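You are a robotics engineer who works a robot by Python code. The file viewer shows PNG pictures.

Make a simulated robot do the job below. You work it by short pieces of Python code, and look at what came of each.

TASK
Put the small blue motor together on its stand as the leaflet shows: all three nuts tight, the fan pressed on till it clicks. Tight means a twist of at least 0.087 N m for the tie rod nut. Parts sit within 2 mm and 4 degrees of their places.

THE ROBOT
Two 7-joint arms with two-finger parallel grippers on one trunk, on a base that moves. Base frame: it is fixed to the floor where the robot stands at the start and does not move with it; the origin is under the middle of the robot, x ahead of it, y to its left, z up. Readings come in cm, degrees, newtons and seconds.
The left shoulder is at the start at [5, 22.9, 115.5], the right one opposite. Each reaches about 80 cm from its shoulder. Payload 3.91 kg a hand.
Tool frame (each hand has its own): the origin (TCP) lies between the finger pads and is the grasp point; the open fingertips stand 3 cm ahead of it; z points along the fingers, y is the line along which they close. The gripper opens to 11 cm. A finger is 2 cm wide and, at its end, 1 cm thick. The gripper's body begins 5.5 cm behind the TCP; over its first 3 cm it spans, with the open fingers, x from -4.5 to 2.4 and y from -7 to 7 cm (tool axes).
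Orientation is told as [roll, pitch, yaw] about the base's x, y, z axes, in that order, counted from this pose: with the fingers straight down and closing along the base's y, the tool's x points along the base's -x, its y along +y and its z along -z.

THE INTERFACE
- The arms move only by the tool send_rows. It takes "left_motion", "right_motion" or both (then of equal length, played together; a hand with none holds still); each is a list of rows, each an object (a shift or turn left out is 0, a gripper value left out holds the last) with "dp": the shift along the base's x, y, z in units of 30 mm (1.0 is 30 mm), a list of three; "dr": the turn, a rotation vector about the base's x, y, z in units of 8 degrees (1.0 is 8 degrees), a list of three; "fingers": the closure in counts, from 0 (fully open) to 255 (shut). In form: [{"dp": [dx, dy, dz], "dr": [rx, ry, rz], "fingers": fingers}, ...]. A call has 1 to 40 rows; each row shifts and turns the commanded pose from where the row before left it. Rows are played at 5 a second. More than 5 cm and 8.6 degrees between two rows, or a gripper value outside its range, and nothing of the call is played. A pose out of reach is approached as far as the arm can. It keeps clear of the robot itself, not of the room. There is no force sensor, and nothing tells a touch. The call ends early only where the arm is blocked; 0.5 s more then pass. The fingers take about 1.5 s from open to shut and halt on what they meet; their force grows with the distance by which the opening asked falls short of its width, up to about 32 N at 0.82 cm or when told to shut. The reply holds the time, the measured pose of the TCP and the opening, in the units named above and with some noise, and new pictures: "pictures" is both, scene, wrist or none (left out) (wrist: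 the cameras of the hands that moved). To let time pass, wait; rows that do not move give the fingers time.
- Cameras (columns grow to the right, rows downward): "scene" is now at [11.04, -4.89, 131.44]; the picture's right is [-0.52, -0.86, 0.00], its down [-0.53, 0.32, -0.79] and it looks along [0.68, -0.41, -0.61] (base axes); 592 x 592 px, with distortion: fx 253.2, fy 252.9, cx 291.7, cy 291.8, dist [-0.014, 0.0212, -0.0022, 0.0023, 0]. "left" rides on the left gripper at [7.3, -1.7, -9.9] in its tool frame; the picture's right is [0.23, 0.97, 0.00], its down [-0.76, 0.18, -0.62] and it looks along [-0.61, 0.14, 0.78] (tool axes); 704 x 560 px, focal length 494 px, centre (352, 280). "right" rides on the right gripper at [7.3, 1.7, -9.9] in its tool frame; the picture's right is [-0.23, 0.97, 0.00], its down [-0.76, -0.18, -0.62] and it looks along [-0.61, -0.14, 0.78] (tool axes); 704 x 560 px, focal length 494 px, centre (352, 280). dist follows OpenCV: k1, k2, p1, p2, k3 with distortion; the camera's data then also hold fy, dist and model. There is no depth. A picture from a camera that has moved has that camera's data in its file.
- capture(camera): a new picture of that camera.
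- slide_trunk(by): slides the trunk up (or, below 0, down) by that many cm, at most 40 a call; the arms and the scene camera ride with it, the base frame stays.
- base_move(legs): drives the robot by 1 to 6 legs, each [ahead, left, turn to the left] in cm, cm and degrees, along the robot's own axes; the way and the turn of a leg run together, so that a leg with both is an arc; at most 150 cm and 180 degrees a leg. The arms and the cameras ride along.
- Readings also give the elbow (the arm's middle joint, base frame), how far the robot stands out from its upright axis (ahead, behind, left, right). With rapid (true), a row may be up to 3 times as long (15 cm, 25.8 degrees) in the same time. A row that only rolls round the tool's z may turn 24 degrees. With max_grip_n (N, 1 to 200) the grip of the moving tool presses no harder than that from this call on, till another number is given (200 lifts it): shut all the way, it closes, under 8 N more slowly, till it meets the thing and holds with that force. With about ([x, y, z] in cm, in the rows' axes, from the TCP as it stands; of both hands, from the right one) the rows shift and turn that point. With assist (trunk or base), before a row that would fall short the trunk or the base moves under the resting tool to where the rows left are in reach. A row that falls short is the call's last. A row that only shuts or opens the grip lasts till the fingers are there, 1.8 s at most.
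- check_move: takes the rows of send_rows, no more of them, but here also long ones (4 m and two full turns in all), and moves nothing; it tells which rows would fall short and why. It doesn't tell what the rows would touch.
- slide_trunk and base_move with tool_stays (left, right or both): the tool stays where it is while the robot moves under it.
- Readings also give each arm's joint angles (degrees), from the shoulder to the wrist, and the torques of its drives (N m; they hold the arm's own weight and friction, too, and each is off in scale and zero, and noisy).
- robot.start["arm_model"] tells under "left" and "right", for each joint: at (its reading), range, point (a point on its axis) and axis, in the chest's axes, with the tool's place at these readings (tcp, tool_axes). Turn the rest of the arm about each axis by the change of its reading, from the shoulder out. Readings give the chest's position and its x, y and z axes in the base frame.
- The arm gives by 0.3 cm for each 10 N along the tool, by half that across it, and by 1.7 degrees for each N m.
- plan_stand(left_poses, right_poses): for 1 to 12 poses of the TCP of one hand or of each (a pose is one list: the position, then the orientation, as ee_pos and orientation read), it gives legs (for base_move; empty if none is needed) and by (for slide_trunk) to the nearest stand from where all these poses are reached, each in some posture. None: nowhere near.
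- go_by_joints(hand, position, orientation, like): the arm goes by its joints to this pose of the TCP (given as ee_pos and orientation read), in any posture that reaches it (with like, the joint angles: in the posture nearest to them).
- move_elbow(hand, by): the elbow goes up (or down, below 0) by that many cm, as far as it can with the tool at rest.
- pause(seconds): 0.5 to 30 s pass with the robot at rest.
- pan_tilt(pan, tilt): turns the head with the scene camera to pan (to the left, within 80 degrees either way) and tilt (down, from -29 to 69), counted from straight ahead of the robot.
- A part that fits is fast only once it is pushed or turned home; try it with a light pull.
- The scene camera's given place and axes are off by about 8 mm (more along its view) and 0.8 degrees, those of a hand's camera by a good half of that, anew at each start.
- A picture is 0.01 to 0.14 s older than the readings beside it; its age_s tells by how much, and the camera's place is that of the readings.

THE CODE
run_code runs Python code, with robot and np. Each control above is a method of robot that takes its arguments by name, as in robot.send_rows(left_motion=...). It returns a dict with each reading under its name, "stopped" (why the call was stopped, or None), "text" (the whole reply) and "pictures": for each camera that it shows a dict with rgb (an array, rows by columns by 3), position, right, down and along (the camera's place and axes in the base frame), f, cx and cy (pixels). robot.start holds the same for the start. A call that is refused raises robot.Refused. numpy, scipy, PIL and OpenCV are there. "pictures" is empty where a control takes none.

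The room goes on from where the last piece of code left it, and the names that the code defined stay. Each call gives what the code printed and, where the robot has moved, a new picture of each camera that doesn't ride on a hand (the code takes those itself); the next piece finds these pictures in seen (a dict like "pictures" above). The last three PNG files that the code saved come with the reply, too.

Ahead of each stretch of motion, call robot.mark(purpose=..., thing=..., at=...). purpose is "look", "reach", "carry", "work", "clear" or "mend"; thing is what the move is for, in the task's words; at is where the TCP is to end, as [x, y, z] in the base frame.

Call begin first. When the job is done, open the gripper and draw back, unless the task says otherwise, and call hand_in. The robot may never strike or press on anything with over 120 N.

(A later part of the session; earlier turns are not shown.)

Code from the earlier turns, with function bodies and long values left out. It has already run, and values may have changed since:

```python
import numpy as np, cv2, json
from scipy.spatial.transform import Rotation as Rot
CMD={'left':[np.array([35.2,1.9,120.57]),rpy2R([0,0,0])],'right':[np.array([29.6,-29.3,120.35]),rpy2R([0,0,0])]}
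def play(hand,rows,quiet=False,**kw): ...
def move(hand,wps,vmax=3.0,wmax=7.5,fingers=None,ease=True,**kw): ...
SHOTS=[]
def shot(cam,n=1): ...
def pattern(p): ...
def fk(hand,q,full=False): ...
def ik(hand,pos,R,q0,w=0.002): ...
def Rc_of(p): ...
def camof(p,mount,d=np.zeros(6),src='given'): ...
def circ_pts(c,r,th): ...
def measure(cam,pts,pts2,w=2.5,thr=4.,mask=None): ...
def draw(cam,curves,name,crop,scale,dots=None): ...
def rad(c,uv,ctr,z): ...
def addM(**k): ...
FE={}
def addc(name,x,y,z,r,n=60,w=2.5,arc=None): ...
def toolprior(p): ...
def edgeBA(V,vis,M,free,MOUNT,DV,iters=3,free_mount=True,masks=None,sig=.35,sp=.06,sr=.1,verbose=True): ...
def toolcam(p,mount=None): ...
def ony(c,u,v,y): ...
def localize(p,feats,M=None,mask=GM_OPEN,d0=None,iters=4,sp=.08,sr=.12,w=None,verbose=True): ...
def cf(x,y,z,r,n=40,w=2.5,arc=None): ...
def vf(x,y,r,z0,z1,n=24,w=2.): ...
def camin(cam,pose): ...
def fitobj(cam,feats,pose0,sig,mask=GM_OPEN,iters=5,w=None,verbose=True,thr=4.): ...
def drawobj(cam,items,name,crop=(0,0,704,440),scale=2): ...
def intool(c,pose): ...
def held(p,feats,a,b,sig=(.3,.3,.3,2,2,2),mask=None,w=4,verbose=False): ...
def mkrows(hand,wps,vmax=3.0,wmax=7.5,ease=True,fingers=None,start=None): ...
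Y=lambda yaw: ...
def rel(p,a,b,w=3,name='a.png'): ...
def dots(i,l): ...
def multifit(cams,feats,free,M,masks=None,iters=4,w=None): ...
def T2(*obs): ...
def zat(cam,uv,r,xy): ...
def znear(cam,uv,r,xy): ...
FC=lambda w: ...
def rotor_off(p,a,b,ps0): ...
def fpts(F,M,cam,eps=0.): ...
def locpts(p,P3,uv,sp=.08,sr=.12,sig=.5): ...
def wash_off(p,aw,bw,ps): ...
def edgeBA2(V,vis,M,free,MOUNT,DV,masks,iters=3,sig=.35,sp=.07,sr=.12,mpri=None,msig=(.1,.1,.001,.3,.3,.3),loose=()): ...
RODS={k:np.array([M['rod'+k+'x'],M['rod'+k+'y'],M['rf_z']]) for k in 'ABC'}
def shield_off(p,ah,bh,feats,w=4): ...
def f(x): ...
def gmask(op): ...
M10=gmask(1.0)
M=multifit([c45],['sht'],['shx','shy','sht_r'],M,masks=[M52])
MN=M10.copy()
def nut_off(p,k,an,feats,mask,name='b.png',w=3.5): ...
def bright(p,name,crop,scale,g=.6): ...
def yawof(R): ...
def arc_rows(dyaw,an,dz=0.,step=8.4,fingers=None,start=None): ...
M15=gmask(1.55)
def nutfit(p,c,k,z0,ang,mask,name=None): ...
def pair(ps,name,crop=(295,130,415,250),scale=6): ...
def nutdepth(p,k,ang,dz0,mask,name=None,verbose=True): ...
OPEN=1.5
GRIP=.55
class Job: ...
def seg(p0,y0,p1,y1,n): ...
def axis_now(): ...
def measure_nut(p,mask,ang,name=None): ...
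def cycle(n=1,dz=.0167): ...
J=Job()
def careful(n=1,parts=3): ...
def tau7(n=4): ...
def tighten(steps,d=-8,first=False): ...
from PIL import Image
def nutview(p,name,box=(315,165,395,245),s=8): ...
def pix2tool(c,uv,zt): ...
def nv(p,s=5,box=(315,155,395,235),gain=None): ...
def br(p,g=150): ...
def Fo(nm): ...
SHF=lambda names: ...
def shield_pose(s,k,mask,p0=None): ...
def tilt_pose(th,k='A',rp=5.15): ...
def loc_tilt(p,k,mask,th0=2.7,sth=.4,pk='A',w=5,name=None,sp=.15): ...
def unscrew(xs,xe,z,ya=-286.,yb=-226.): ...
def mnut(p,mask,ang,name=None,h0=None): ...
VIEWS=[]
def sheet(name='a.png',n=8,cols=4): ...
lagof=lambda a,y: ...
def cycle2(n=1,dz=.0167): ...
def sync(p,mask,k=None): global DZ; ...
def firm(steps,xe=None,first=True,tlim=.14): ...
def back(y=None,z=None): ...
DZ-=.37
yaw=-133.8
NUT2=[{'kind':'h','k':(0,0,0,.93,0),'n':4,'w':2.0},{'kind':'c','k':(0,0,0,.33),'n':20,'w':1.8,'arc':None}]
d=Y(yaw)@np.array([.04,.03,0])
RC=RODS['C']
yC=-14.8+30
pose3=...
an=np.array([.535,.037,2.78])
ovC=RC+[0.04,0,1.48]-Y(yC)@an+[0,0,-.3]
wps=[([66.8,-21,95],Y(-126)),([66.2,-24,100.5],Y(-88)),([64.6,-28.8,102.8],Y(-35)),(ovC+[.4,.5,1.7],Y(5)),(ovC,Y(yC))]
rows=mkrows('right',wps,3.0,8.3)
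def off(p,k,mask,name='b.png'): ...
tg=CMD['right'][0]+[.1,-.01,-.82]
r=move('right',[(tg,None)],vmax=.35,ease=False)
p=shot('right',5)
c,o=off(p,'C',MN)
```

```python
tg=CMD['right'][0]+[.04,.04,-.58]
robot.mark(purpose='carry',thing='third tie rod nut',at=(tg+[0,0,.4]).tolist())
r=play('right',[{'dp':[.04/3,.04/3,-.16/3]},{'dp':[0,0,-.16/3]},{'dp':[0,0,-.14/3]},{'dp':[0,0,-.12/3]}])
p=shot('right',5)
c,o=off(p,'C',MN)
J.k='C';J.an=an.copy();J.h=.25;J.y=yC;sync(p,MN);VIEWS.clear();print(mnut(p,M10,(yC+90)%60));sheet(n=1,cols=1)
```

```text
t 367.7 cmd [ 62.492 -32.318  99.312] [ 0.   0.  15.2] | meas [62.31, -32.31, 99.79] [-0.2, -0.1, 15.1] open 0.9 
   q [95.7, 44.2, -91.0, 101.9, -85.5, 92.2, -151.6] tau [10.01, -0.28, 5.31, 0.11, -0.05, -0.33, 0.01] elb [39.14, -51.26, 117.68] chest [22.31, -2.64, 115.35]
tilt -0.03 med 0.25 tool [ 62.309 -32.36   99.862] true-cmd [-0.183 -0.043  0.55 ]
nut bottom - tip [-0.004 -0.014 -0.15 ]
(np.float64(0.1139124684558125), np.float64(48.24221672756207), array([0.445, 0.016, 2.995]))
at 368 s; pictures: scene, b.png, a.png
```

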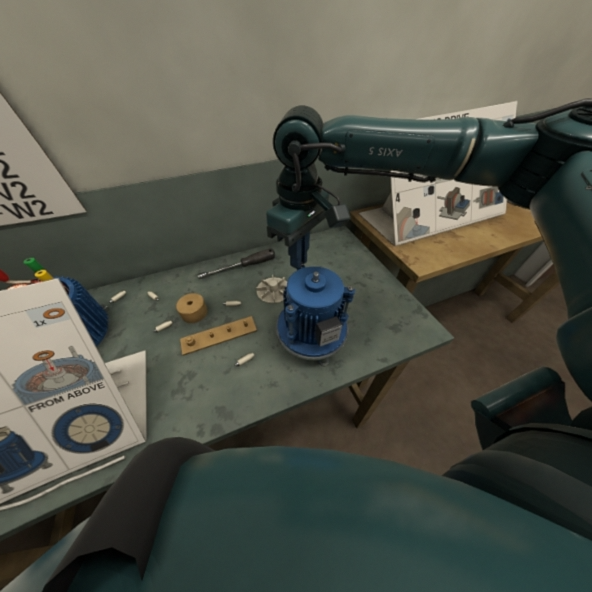

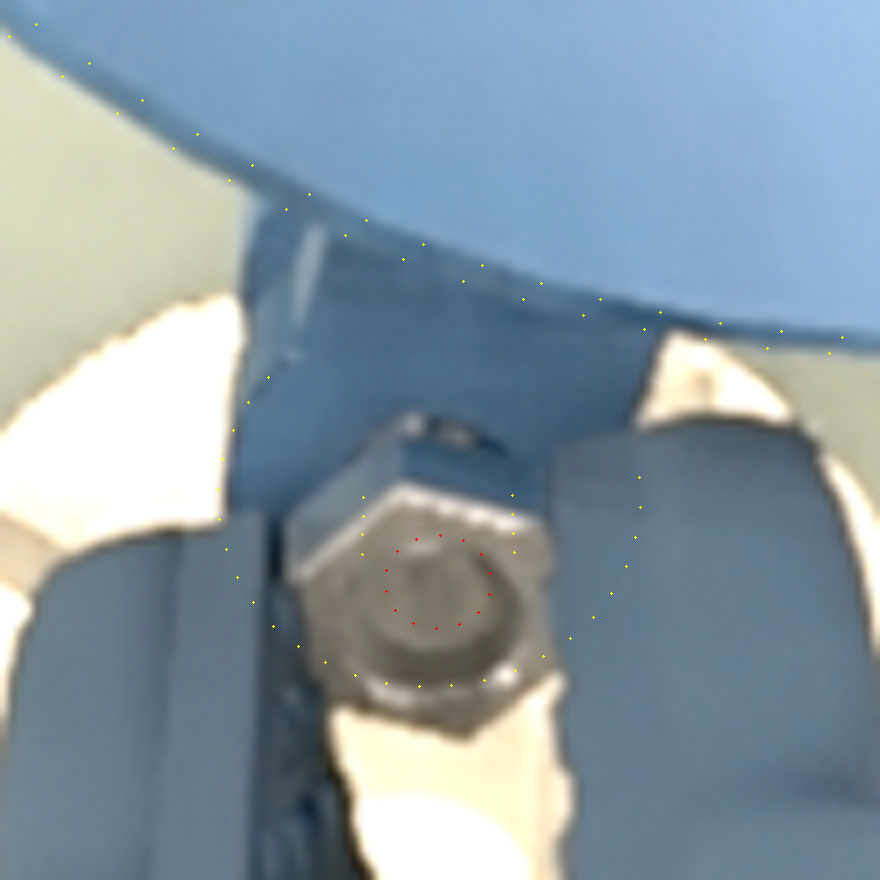

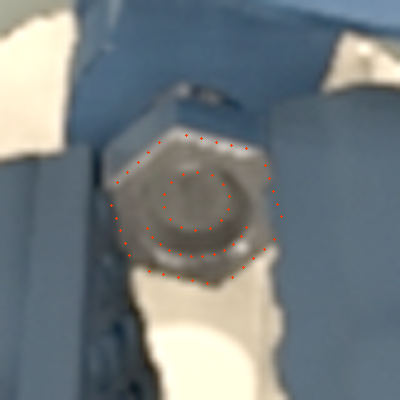

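```python
J.an=np.array([.47,.025,2.9]);J.y0=yC;J.y1=yC-60;J.h=.2
p0=axis_now();J.xs=p0[:2].copy();J.xe=p0[:2].copy();J.zs=p0[2]
robot.mark(purpose='work',thing='third tie rod nut',at=(np.r_[J.xe,J.zs+DZ]-Y(J.y1)@J.an).tolist())
r=play('right',seg(p0,yC,p0+[0,0,.02],J.y1,8));J.y=J.y1
VIEWS.clear()
p=shot('right',4);print(sync(p,MN),DZ,mnut(p,M10,(J.y+90)%60))
tp,it_=back(z=J.zs+.08);print(DZ)
sheet(n=2,cols=2)
```

```text
t 369.7 cmd [ 62.348 -32.766  99.332] [  0.    0.  -44.8] | meas [62.2, -32.85, 99.76] [0.2, -0.3, -45.1] open 0.91 
   q [98.0, 45.1, -93.8, 102.3, -84.4, 90.5, -92.2] tau [10.68, -2.31, 5.41, 0.31, 0.34, -0.61, 0.07] elb [38.63, -51.5, 118.2] chest [22.31, -2.68, 115.16]
[ 62.175 -32.798  99.792] 0.4598294780331713 (np.float64(0.13619574942152066), np.float64(47.63017301068704), array([0.479, 0.02 , 2.903]))
back: tau [11.95, -1.08, 6.62, -0.57, -0.06, -0.02, 0.07] z 99.71 h 0.154 angle 46.8 lag 1.6 [ 0.47 -0.    2.81]
0.31990460720885494
at 371 s; pictures: scene, a.png
```

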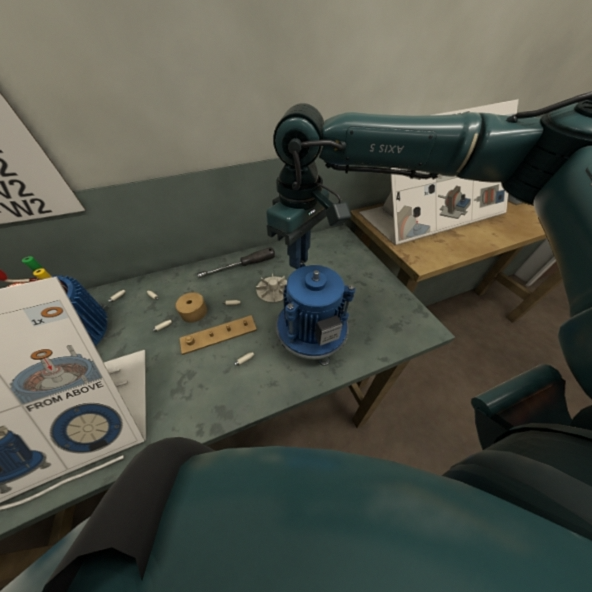

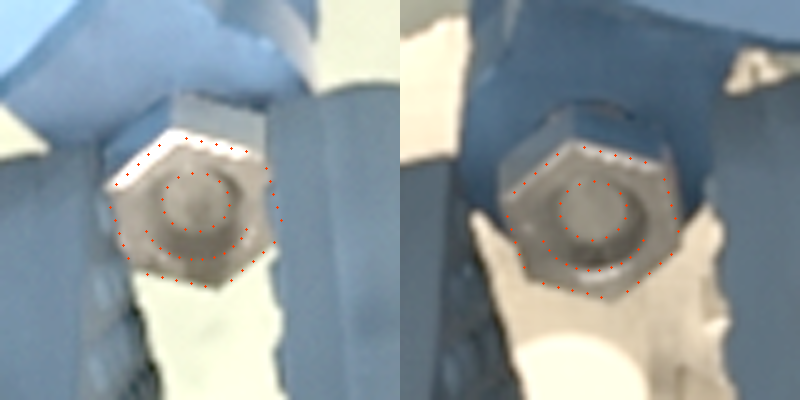

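```python
def cycle3(n=1,dz=.0167):
    for i in range(n):
        r=play('right',[{'fingers':FC(GRIP)}]+seg(axis_now(),J.y0,np.r_[J.xe,J.zs-dz],J.y1,4),quiet=True,rapid=True);J.y=J.y1
        op=r['right_opening'];t=r['right_joint torques'];J.zs-=dz;J.h-=dz
        if op>1.02 or t[6]>.16 or op<.8:
            pe=shot('right',3);he,ae,ie=mnut(pe,gmask(op),(J.y1+90)%60);print('stop: opening',op,t,'lag',lagof(ae,J.y1));return False
        J.zs+=J.dzc;J.dzc=0
        r=play('right',[{'fingers':FC(OPEN)}]+seg(axis_now(),J.y1,np.r_[J.xs,J.zs],J.y0,4),quiet=True,rapid=True);J.y=J.y0
        p=shot('right',3);tp=sync(p,M15);h,a_,it_=mnut(p,M15,(J.y0+90)%60);J.n+=1;err=it_-J.an
        J.dzc=float(np.clip(.5*(max(96.752+J.h+2.9,99.5)-tp[2]),-.08,.08))
        print('%2d t %.0f open %.2f tau %s | z %.2f h %.3f (count %.3f) lag %.1f | in tool %s'%(J.n,r['time'],op,t,tp[2],h,J.h,lagof(a_,J.y0),it_.round(2)))
        J.xs=J.xs+.3*(Y(J.y0)@np.clip([err[0],err[1],0],-.15,.15))[:2]
    return True
J.h=.175;J.n=1;J.dzc=0
robot.mark(purpose='work',thing='third tie rod nut',at=(np.r_[J.xs,J.zs+DZ-.13]-Y(J.y0)@J.an).tolist())
VIEWS.clear();ok=cycle3(8);sheet(n=8)
```

```text
2 t 375 open 0.96 tau [12.1, -1.5, 6.56, -0.62, 0.17, -0.16, 0.04] | z 99.71 h 0.146 (count 0.158) lag 1.4 | in tool [0.44 0.11 2.82]
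 3 t 378 open 0.94 tau [11.84, -1.42, 6.77, -0.71, 0.03, -0.25, 0.03] | z 99.82 h 0.122 (count 0.142) lag 1.7 | in tool [ 0.46 -0.    2.95]
 4 t 381 open 0.95 tau [12.14, -1.65, 6.96, -0.57, 0.09, -0.31, 0.04] | z 99.79 h 0.109 (count 0.125) lag -2.3 | in tool [ 0.53 -0.    2.93]
 5 t 384 open 0.95 tau [11.83, -1.38, 6.31, 0.5, 0.56, -0.19, 0.03] | z 99.77 h 0.099 (count 0.108) lag -1.9 | in tool [ 0.43 -0.03  2.92]
 6 t 388 open 0.96 tau [12.31, -0.09, 6.85, -0.46, -0.11, 0.02, 0.0] | z 99.75 h 0.080 (count 0.092) lag -1.9 | in tool [ 0.53 -0.02  2.91]
 7 t 391 open 0.95 tau [11.76, -1.32, 6.85, -0.75, 0.13, -0.28, 0.06] | z 99.77 h 0.046 (count 0.075) lag -2.4 | in tool [0.46 0.09 2.97]
 8 t 394 open 0.91 tau [12.01, -1.91, 7.05, -0.56, 0.05, -0.61, 0.09] | z 99.69 h 0.030 (count 0.058) lag -2.1 | in tool [0.53 0.07 2.91]
 9 t 399 open 0.94 tau [13.32, -1.73, 7.91, -0.82, -0.03, -0.53, 0.02] | z 99.70 h 0.026 (count 0.041) lag -0.4 | in tool [0.45 0.04 2.92]
at 399 s; pictures: scene, a.png
```

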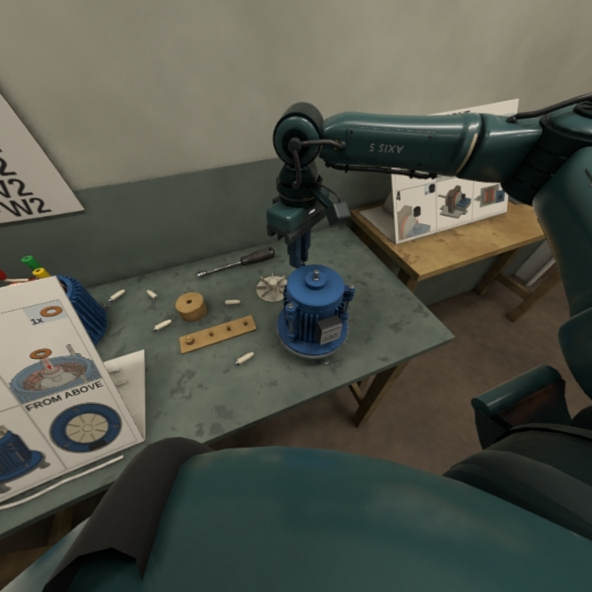

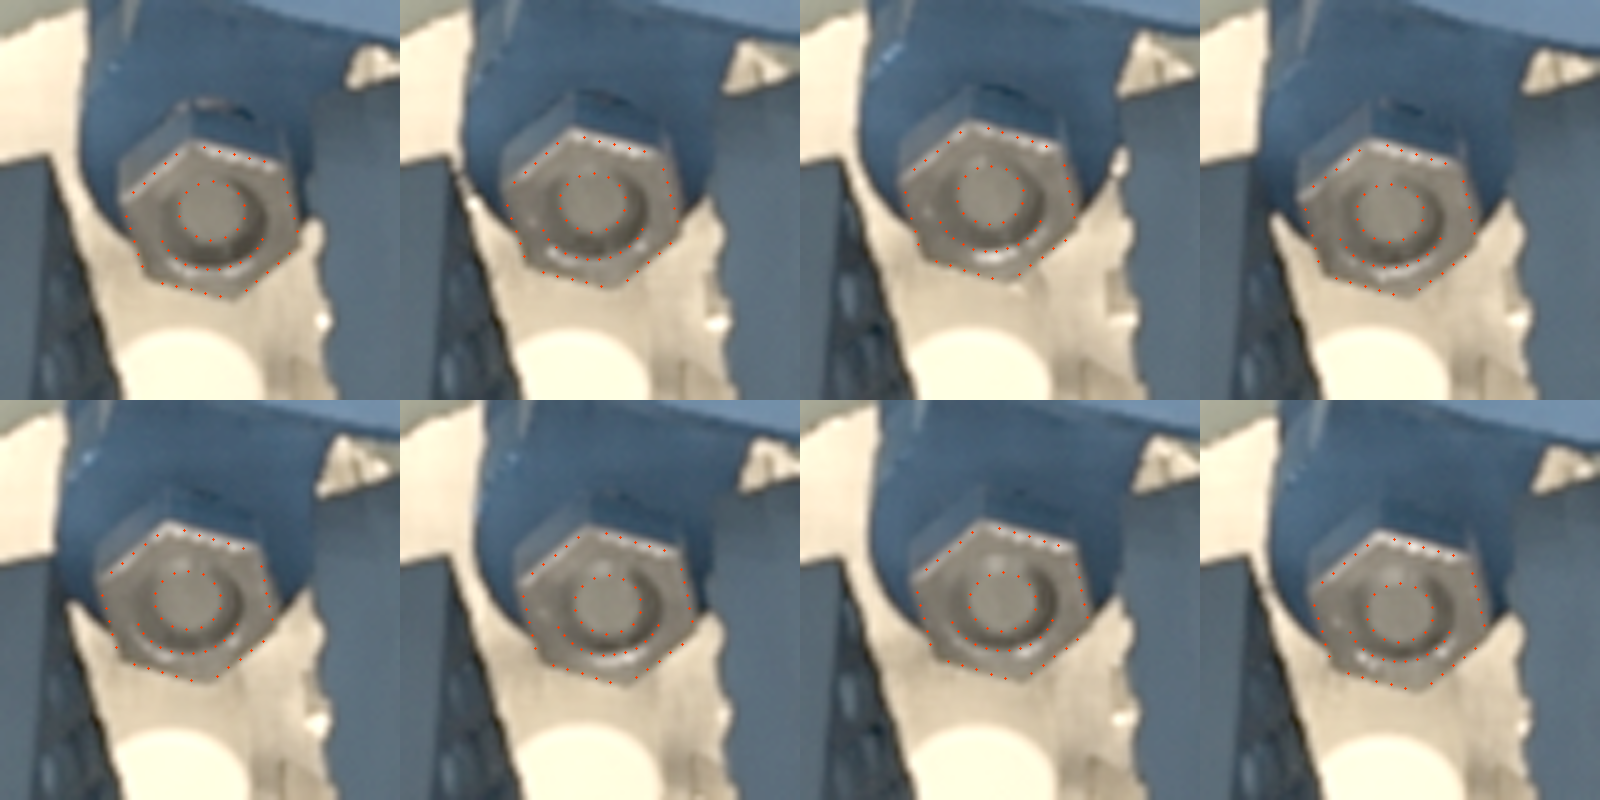

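```python
J.h=.033
robot.mark(purpose='work',thing='third tie rod nut',at=(np.r_[J.xs,96.6]-Y(J.y0)@J.an).tolist())
VIEWS.clear();ok=cycle3(13);sheet(n=4)
```

```text
10 t 402 open 0.94 tau [13.12, -1.53, 7.68, -0.84, 0.04, -0.36, 0.05] | z 99.69 h 0.002 (count 0.016) lag -2.0 | in tool [0.43 0.04 2.94]
11 t 406 open 0.93 tau [12.39, -0.3, 6.78, -0.49, -0.06, -0.22, 0.05] | z 99.64 h -0.004 (count -0.000) lag 1.1 | in tool [0.54 0.04 2.9 ]
12 t 409 open 0.97 tau [12.52, -1.26, 7.61, -0.12, 0.56, 0.17, -0.02] | z 99.77 h -0.038 (count -0.017) lag 2.6 | in tool [ 0.51 -0.09  3.06]
13 t 412 open 0.95 tau [12.04, -1.35, 6.05, 0.66, 0.53, -0.07, 0.05] | z 99.65 h -0.036 (count -0.034) lag 2.9 | in tool [0.44 0.02 2.93]
14 t 416 open 0.94 tau [11.9, -0.84, 6.74, -0.74, -0.06, -0.03, 0.05] | z 99.70 h -0.055 (count -0.050) lag 0.1 | in tool [ 0.42 -0.02  3.  ]
15 t 420 open 0.94 tau [12.19, -0.7, 6.77, -0.03, 0.0, -0.37, 0.04] | z 99.67 h -0.063 (count -0.067) lag 0.4 | in tool [0.47 0.02 2.98]
16 t 423 open 0.92 tau [12.15, -0.81, 6.72, 0.43, 0.5, -0.02, 0.04] | z 99.69 h -0.084 (count -0.084) lag 2.2 | in tool [0.54 0.07 3.02]
17 t 426 open 0.92 tau [12.36, -0.72, 6.84, -0.19, 0.09, -0.35, 0.06] | z 99.43 h -0.103 (count -0.101) lag 2.3 | in tool [0.54 0.04 2.78]
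18 t 430 open 0.94 tau [12.49, -0.59, 6.8, 0.71, 0.53, 0.07, 0.06] | z 99.58 h -0.093 (count -0.117) lag -2.4 | in tool [0.51 0.04 2.92]
19 t 433 open 0.94 tau [11.65, -1.81, 6.65, 0.49, 0.44, -0.31, 0.03] | z 99.55 h -0.151 (count -0.134) lag 5.7 | in tool [0.44 0.01 2.95]
20 t 436 open 0.94 tau [11.88, -0.15, 6.62, -0.31, 0.08, -0.18, 0.03] | z 99.55 h -0.158 (count -0.151) lag 3.7 | in tool [0.48 0.03 2.96]
21 t 439 open 0.94 tau [12.36, -0.92, 6.76, -0.11, 0.13, -0.36, 0.06] | z 99.53 h -0.164 (count -0.167) lag 8.1 | in tool [ 0.42 -0.02  2.94]
22 t 443 open 0.93 tau [11.71, -1.25, 6.77, -0.27, 0.03, -0.57, 0.01] | z 99.51 h -0.196 (count -0.184) lag 10.9 | in tool [0.47 0.09 2.95]
at 443 s; pictures: scene, a.png
```

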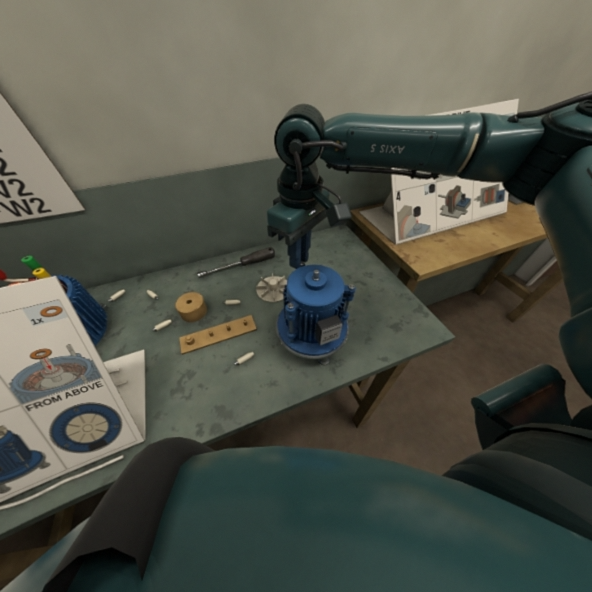

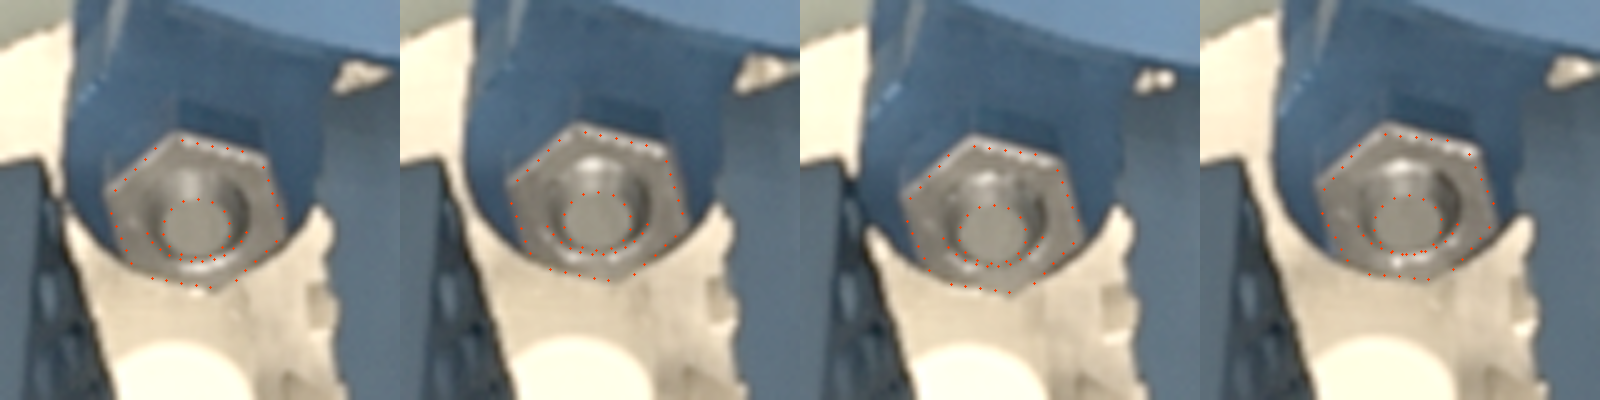

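```python
J.an=np.array([.38,.025,2.9]);J.h=-.19;J.lag=0
robot.mark(purpose='work',thing='third tie rod nut',at=(np.r_[J.xe,96.6]-Y(J.y1)@J.an).tolist())
p0=axis_now();play('right',seg(p0,J.y,np.r_[J.xs,J.zs],J.y,1),quiet=True)
VIEWS.clear()
for k in range(3):
    ok=firm([-20,-20,-20]);J.h-=.017
    if not ok: break
    tp,it_=back();J.zs+=float(np.clip(.6*(99.5-tp[2]),-.08,.08));J.lag=0
    J.xs=J.xs+.3*(Y(J.y0)@np.clip([it_[0]-J.an[0],it_[1]-J.an[1],0],-.15,.15))[:2]
sheet(n=min(8,len(VIEWS)))
```

```text
yaw -5 open 0.91 tau [12.64, -0.23, 6.67, -0.24, -0.03, -0.17, 0.06] z 99.49 | angle 37.1 lag 11.9 h -0.194 [0.36 0.02 2.93]
yaw -25 open 0.91 tau [11.89, -0.73, 6.94, -0.12, 0.1, -0.32, 0.04] z 99.49 | angle 25.2 lag 20.0 h -0.179 [0.36 0.02 2.91]
yaw -45 open 0.91 tau [13.43, -1.73, 7.87, -0.51, 0.09, -0.72, 0.06] z 99.47 | angle 2.8 lag 17.6 h -0.194 [0.37 0.02 2.92]
back: tau [11.71, -0.32, 6.67, -0.73, 0.01, -0.06, -0.02] z 99.54 h -0.197 angle 54.3 lag 9.1 [ 0.37 -0.03  2.99]
yaw -5 open 0.89 tau [11.62, -0.66, 6.92, -0.23, 0.21, -0.28, 0.05] z 99.51 | angle 23.7 lag -1.5 h -0.238 [0.38 0.03 2.99]
yaw -25 open 0.89 tau [11.92, -0.66, 6.92, -0.09, 0.17, -0.35, 0.06] z 99.49 | angle 4.8 lag -0.4 h -0.256 [0.39 0.03 3.  ]
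yaw -45 open 0.89 tau [11.82, -1.59, 7.27, -0.8, 0.16, -0.51, 0.01] z 99.48 | angle 46.2 lag 1.0 h -0.257 [0.4  0.02 2.99]
back: tau [11.83, 0.1, 6.65, -0.55, -0.04, 0.02, 0.03] z 99.54 h -0.179 angle 53.4 lag 8.2 [0.33 0.04 2.96]
yaw -5 open 0.91 tau [11.59, -0.88, 5.7, -0.67, 0.03, -0.06, 0.25] z 99.51 | angle 37.7 lag 12.5 h -0.193 [0.36 0.01 2.95]
at 455 s; pictures: scene, a.png
```

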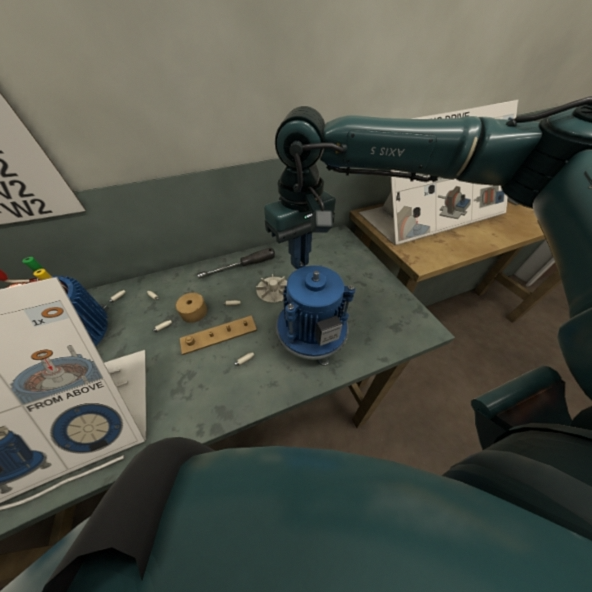

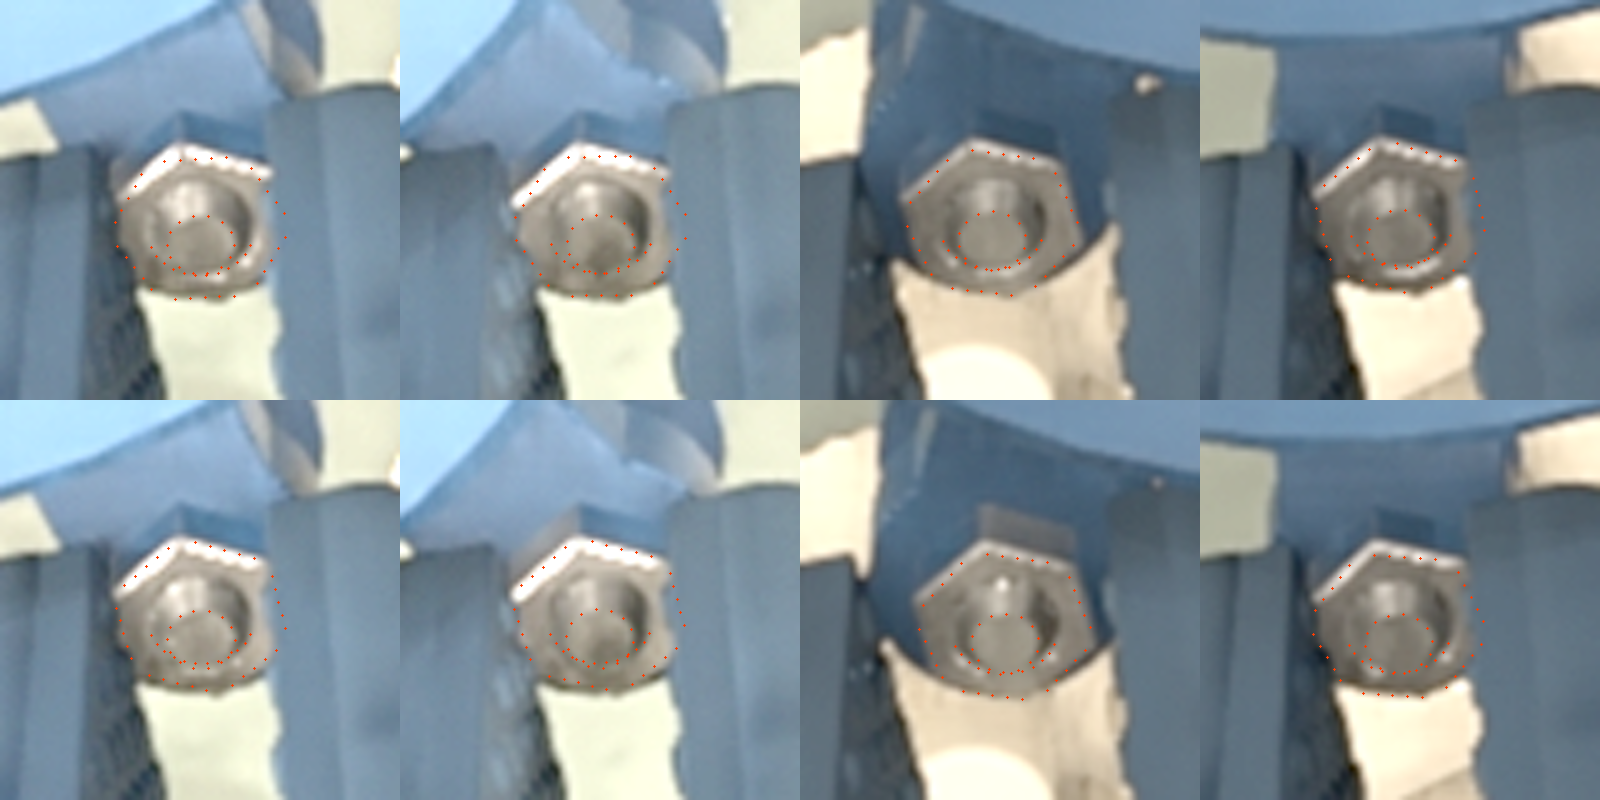

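```python
robot.mark(purpose='work',thing='third tie rod nut',at=(np.r_[J.xe,96.6]-Y(J.y-12)@J.an).tolist())
J.lag=4
ok=firm([-6,-6],first=False,tlim=.36)
def farcorner(p): return nv(p,10,(335,183,375,213),np.percentile(p['rgb'][165:240,320:390],97))
Image.fromarray(np.hstack([farcorner(SHOTS[i]) for i in (-7,-3,-2,-1)])).save('b.png')
sheet(n=4)
```

```text
yaw -11 open 0.92 tau [11.91, -0.55, 6.57, -0.65, 0.02, -0.01, 0.28] z 99.50 | angle 36.6 lag 17.4 h -0.145 [0.38 0.01 2.89]
yaw -17 open 0.94 tau [11.99, -0.4, 6.47, -0.26, 0.18, -0.12, 0.28] z 99.49 | angle 32.9 lag 19.7 h -0.166 [0.37 0.01 2.91]
at 456 s; pictures: scene, b.png, a.png
```

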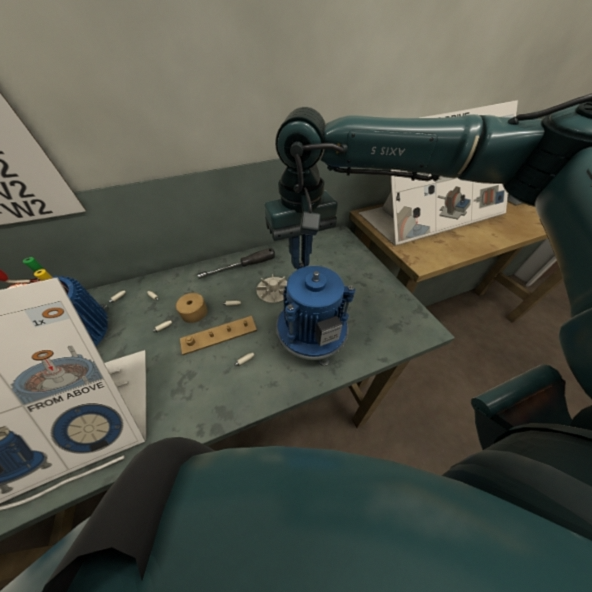

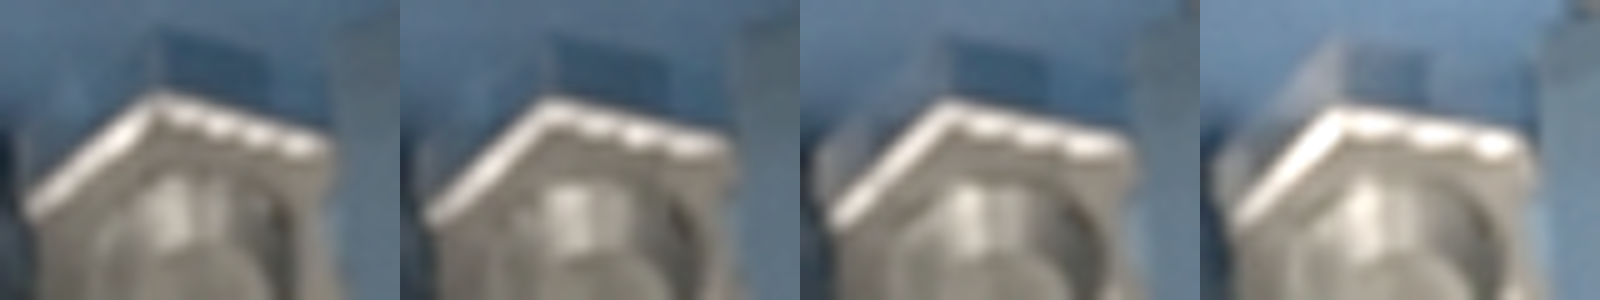

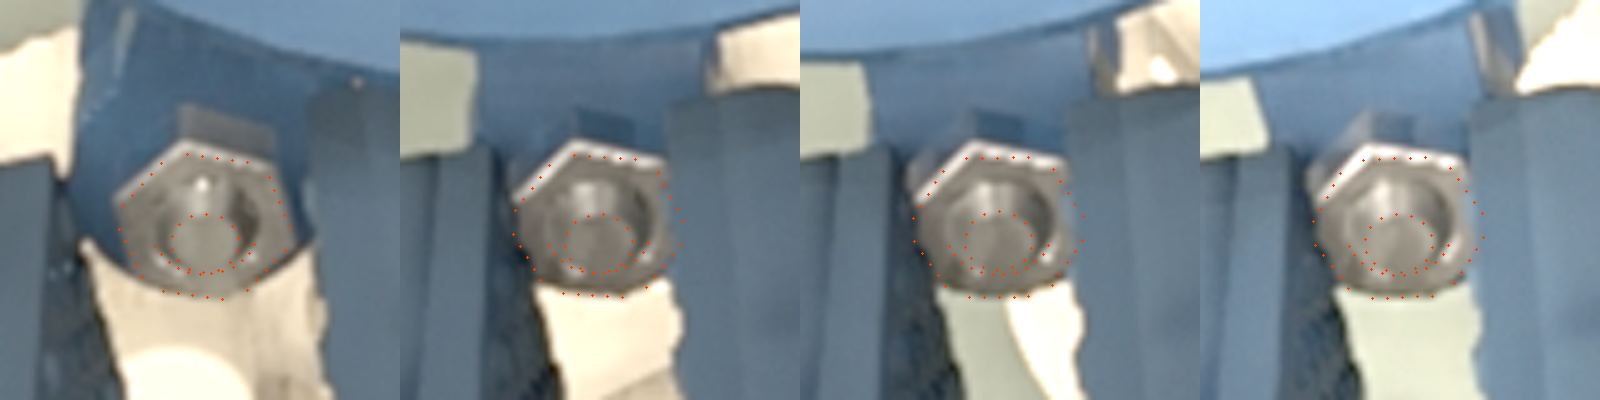

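```python
print(DZ)
CMD['right'][0]=CMD['right'][0]+[-.1,0,DZ-.2];DZ=.2   # bookkeeping only
pc=CMD['right'][0].copy()
J.k='A';J.an=np.array([-.5,.025,2.9]);J.h=-.23;J.y0=-52.;J.y1=-108.
AX=np.array([54.53,-24.53])
tA=np.r_[AX,96.6-DZ]-Y(J.y0)@J.an
robot.mark(purpose='clear',thing='third tie rod nut',at=(pc+[0,0,2.8]).tolist())
play('right',[{'fingers':FC(1.4)},{'dp':[0,0,.8/3]},{'dp':[0,0,1.6/3],'fingers':FC(1.45)}],quiet=True)
robot.mark(purpose='reach',thing='first tie rod nut',at=(tA+[0,0,DZ]).tolist())
r=move('right',[([61,-28,102.6],Y(-28)),([57.5,-24.8,102.6],Y(-42)),(tA+[.4,0,2.6],Y(-51)),(tA+[0,0,1.2],Y(J.y0))],vmax=2.5,wmax=8);J.y=J.y0
p=shot('right',5)
c,th=loc_tilt(p,'A',M15,th0=0.,sth=.1,sp=.25)
print(c['tool'][1].T@(np.r_[AX,96.52]-c['tool'][0]))
c2=dict(c);c2['rgb']=br(c)
draw(c2,[fpts(FE[n],M,c) for n in ['qd','qc','qb','qlA']]+[(fpts(FE['rodfA'],M,c),(255,0,0))],'c.png',(100,100,620,420),3)
```

```text
0.7487566304987894
t 459.3 cmd [ 54.202 -24.151 100.5  ] [  0.   0. -52.] | meas [54.19, -24.09, 100.74] [-0.1, -0.1, -52.4] open 1.4 
   q [101.8, 41.7, -93.4, 121.8, -80.2, 89.4, -62.3] tau [10.03, -1.11, 5.65, -1.2, 0.0, -0.09, -0.02] elb [39.92, -50.33, 119.63] chest [22.26, -2.56, 114.89]
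tilt 0.03 med 0.20 tool [ 54.164 -24.094 100.609] true-cmd [-0.038  0.058  0.109]
[-0.559  0.024  4.091]
at 459 s; pictures: scene, c.png
```

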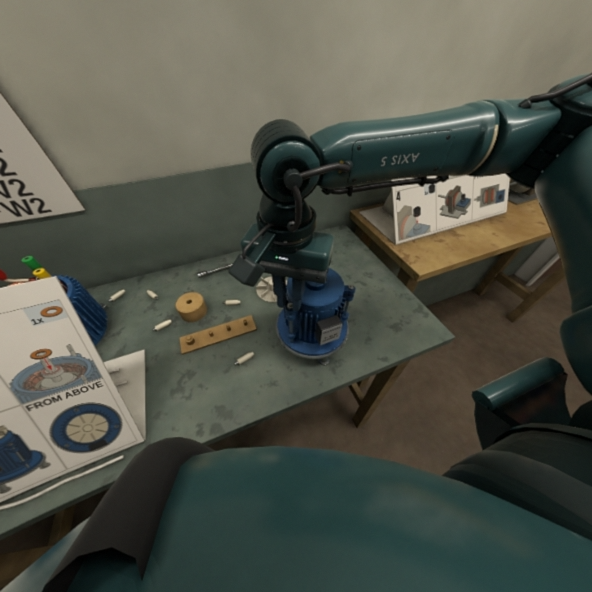

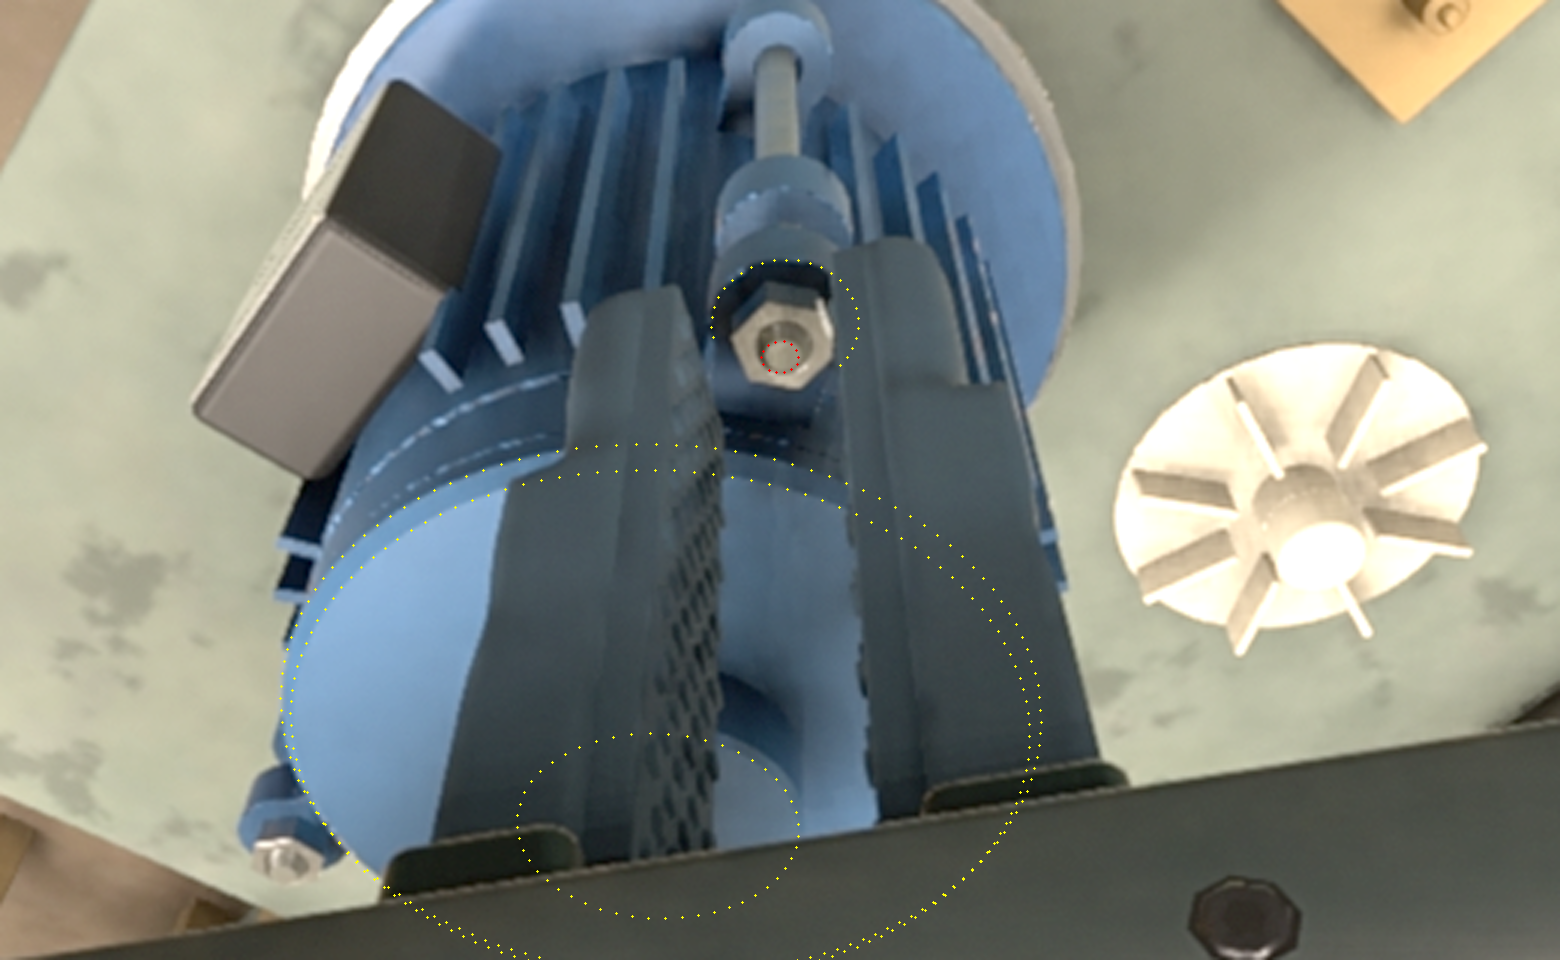

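```python
tg=CMD['right'][0]+Y(J.y0)@np.array([-.04,.02,1.2])
robot.mark(purpose='reach',thing='first tie rod nut',at=(tg+[0,0,DZ]).tolist())
r=move('right',[(tg,None)],vmax=.6,ease=False)
p=shot('right',5);tp=sync(p,M15);print(tp,DZ)
c,th=loc_tilt(p,'A',M15,th0=0.,sth=.1,sp=.25)
print(c['tool'][1].T@(np.r_[AX,96.52]-c['tool'][0]))
c2=dict(c);c2['rgb']=br(c)
draw(c2,[fpts(FE[n],M,c) for n in ['qd','qc','qb','qlA']]+[(fpts(FE['rodfA'],M,c),(255,0,0))],'c.png',(290,170,420,290),7)
```

```text
t 460.3 cmd [ 54.243 -24.171  99.3  ] [  0.   0. -52.] | meas [54.17, -24.2, 99.49] [-0.1, -0.1, -52.3] open 1.4 
   q [100.3, 41.8, -94.3, 122.0, -82.1, 88.3, -62.3] tau [10.4, 0.06, 5.85, -0.68, -0.06, -0.07, 0.02] elb [40.1, -50.63, 118.87] chest [22.27, -2.57, 114.89]
[ 54.251 -24.155  99.354] 0.053746698248147595
tilt 0.03 med 0.22 tool [ 54.251 -24.151  99.358] true-cmd [0.008 0.019 0.058]
[-0.47  -0.012  2.838]
at 460 s; pictures: scene, c.png
```

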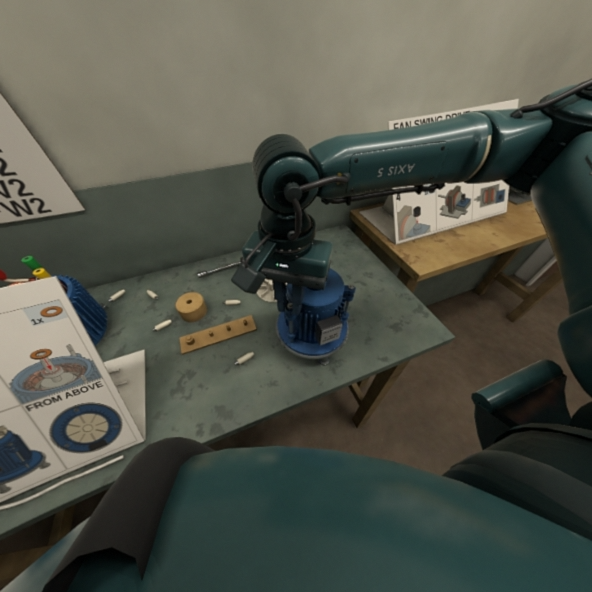

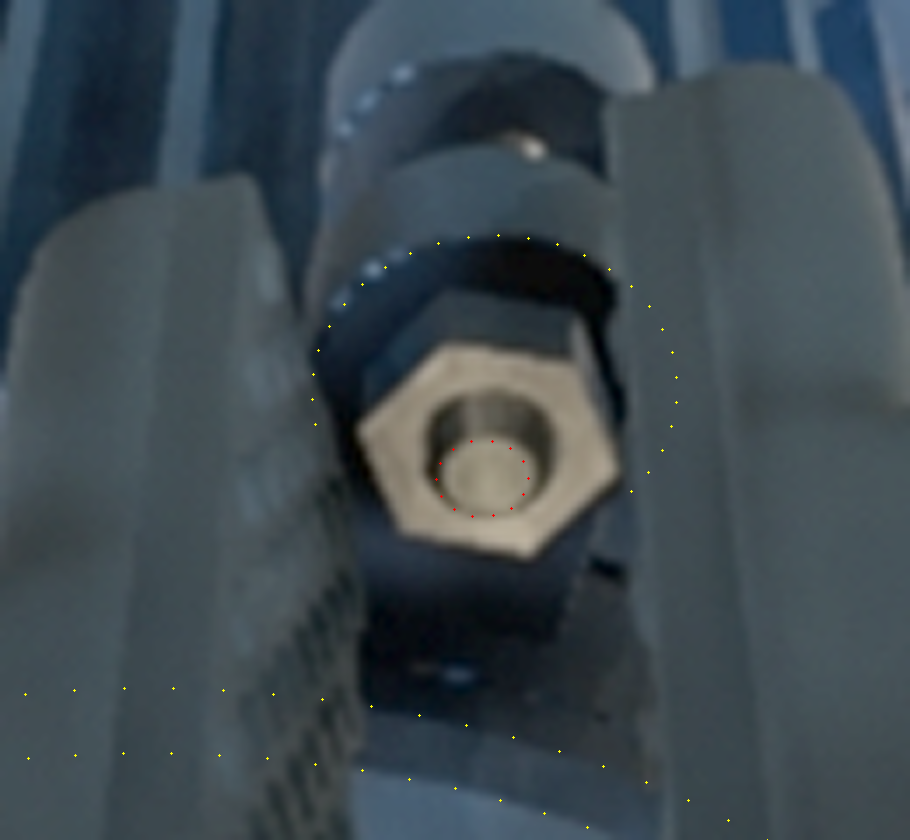

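```python
J.an=np.array([-.47,.025,2.9]);p0=axis_now()+[0,0,.04];print(p0)
robot.mark(purpose='work',thing='first tie rod nut',at=(p0+[0,0,.1]-Y(-85)@J.an).tolist())
ims=[];hi=0
for i in range(7):
    d=-10 if hi==0 else -6
    r=play('right',([{'fingers':255}] if i==0 else [])+seg(axis_now(),J.y,p0,J.y+d,2),quiet=True);J.y+=d
    t=r['right_joint torques'];print(J.y,r['right_opening'],t,r['right_ee_pos'])
    pe=shot('right',4);ims.append(nv(pe,5,(320,190,400,270),110))
    if t[6]>.17: hi+=1
    if hi>=3 or r['right_opening']>1.0 or r['right_opening']<.85 or J.y<-103: break
VIEWS[:]=ims;sheet(n=len(ims))
```

```text
[ 54.552 -24.526  96.44 ]
-62.0 0.92 [11.82, -0.41, 6.82, -0.74, -0.09, -0.05, 0.15] [54.23, -24.24, 99.5]
-72.0 0.95 [11.72, -0.04, 7.05, -0.92, -0.11, -0.19, 0.28] [54.25, -24.21, 99.52]
-78.0 0.93 [12.32, -0.46, 7.45, -1.43, 0.07, 0.13, 0.28] [54.29, -24.21, 99.53]
-84.0 0.98 [11.78, -0.19, 6.65, -1.12, 0.12, 0.11, 0.25] [54.47, -24.07, 99.49]
at 464 s; pictures: scene, a.png
```

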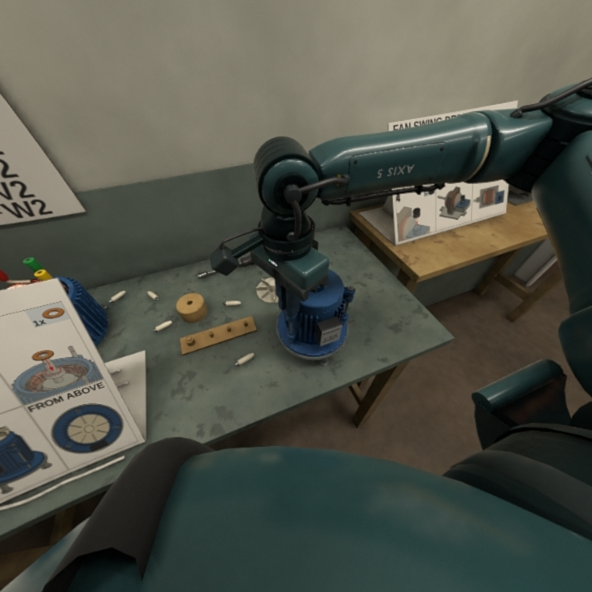

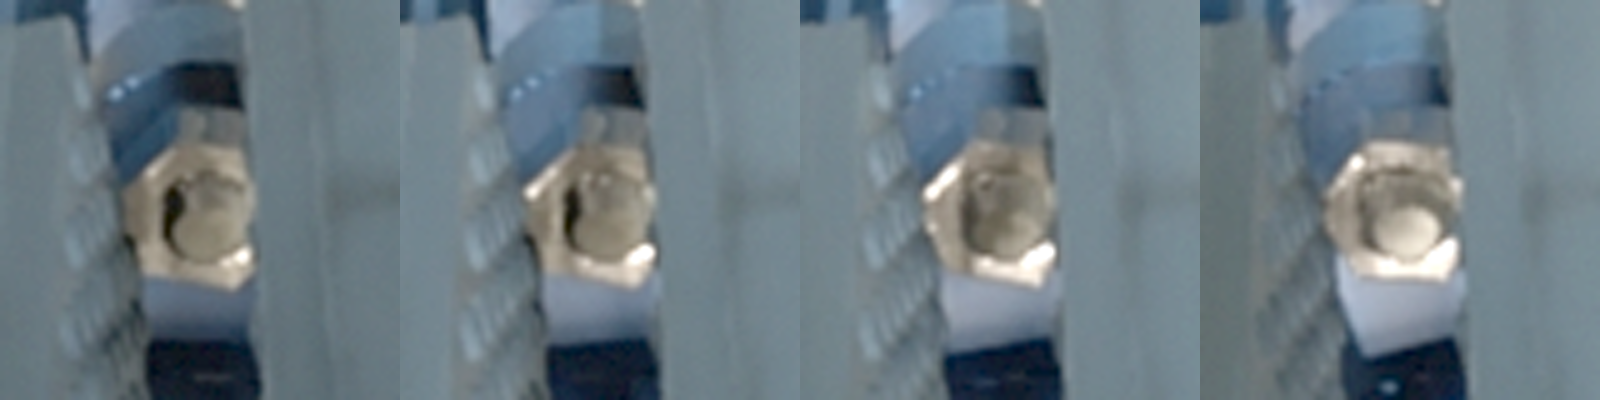

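```python
pc=CMD['right'][0].copy();DZ=.2
J.k='B';J.an=np.array([.35,.025,2.9]);J.h=-.22;J.y0=-139.;J.y1=-163.
BX=np.array([51.56,-35.72])
tB=np.r_[BX,96.6-DZ]-Y(J.y0)@J.an
robot.mark(purpose='clear',thing='first tie rod nut',at=(pc+[0,0,2.7]).tolist())
play('right',[{'fingers':FC(1.4)},{'dp':[0,0,.8/3]},{'dp':[0,0,1.7/3],'fingers':FC(1.45)}],quiet=True)
robot.mark(purpose='reach',thing='second tie rod nut',at=(tB+[0,0,DZ]).tolist())
r=move('right',[([51.3,-27.3,102.8],Y(-102)),([50.3,-32.5,102.8],Y(-124)),(tB+[-.3,.3,2.6],Y(-137)),(tB+[0,0,1.2],Y(J.y0))],vmax=2.5,wmax=8);J.y=J.y0
p=shot('right',5)
c,th=loc_tilt(p,'B',M15,th0=0.,sth=1.,sp=.25);tp=sync(p,M15)
it0=c['tool'][1].T@(np.r_[BX,96.53]-c['tool'][0]);print(it0)
VIEWS.clear();print(mnut(p,M15,10));
c2=dict(c);c2['rgb']=br(c)
draw(c2,[fpts(FE[n],M,c) for n in ['qd','qc','qb','qlB']]+[(fpts(FE['rodfB'],M,c),(255,0,0))],'c.png',(290,130,420,250),7)
```

```text
t 468.1 cmd [ 51.279 -35.931 100.5  ] [   0.    0. -139.] | meas [51.22, -35.99, 100.65] [-0.3, -0.1, -139.1] open 1.37 
   q [104.4, 64.7, -97.1, 124.8, -81.4, 91.4, 4.5] tau [8.71, -1.21, 5.8, -0.52, -0.05, -0.03, -0.03] elb [28.99, -55.93, 118.54] chest [22.27, -2.7, 115.01]
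tilt -0.10 med 0.21 tool [ 51.346 -35.913 100.593] true-cmd [0.067 0.018 0.093]
[0.296 0.001 4.063]
(np.float64(-0.2880228920333476), np.float64(6.1435186991216755), array([0.255, 0.013, 4.143]))
at 468 s; pictures: scene, c.png
```

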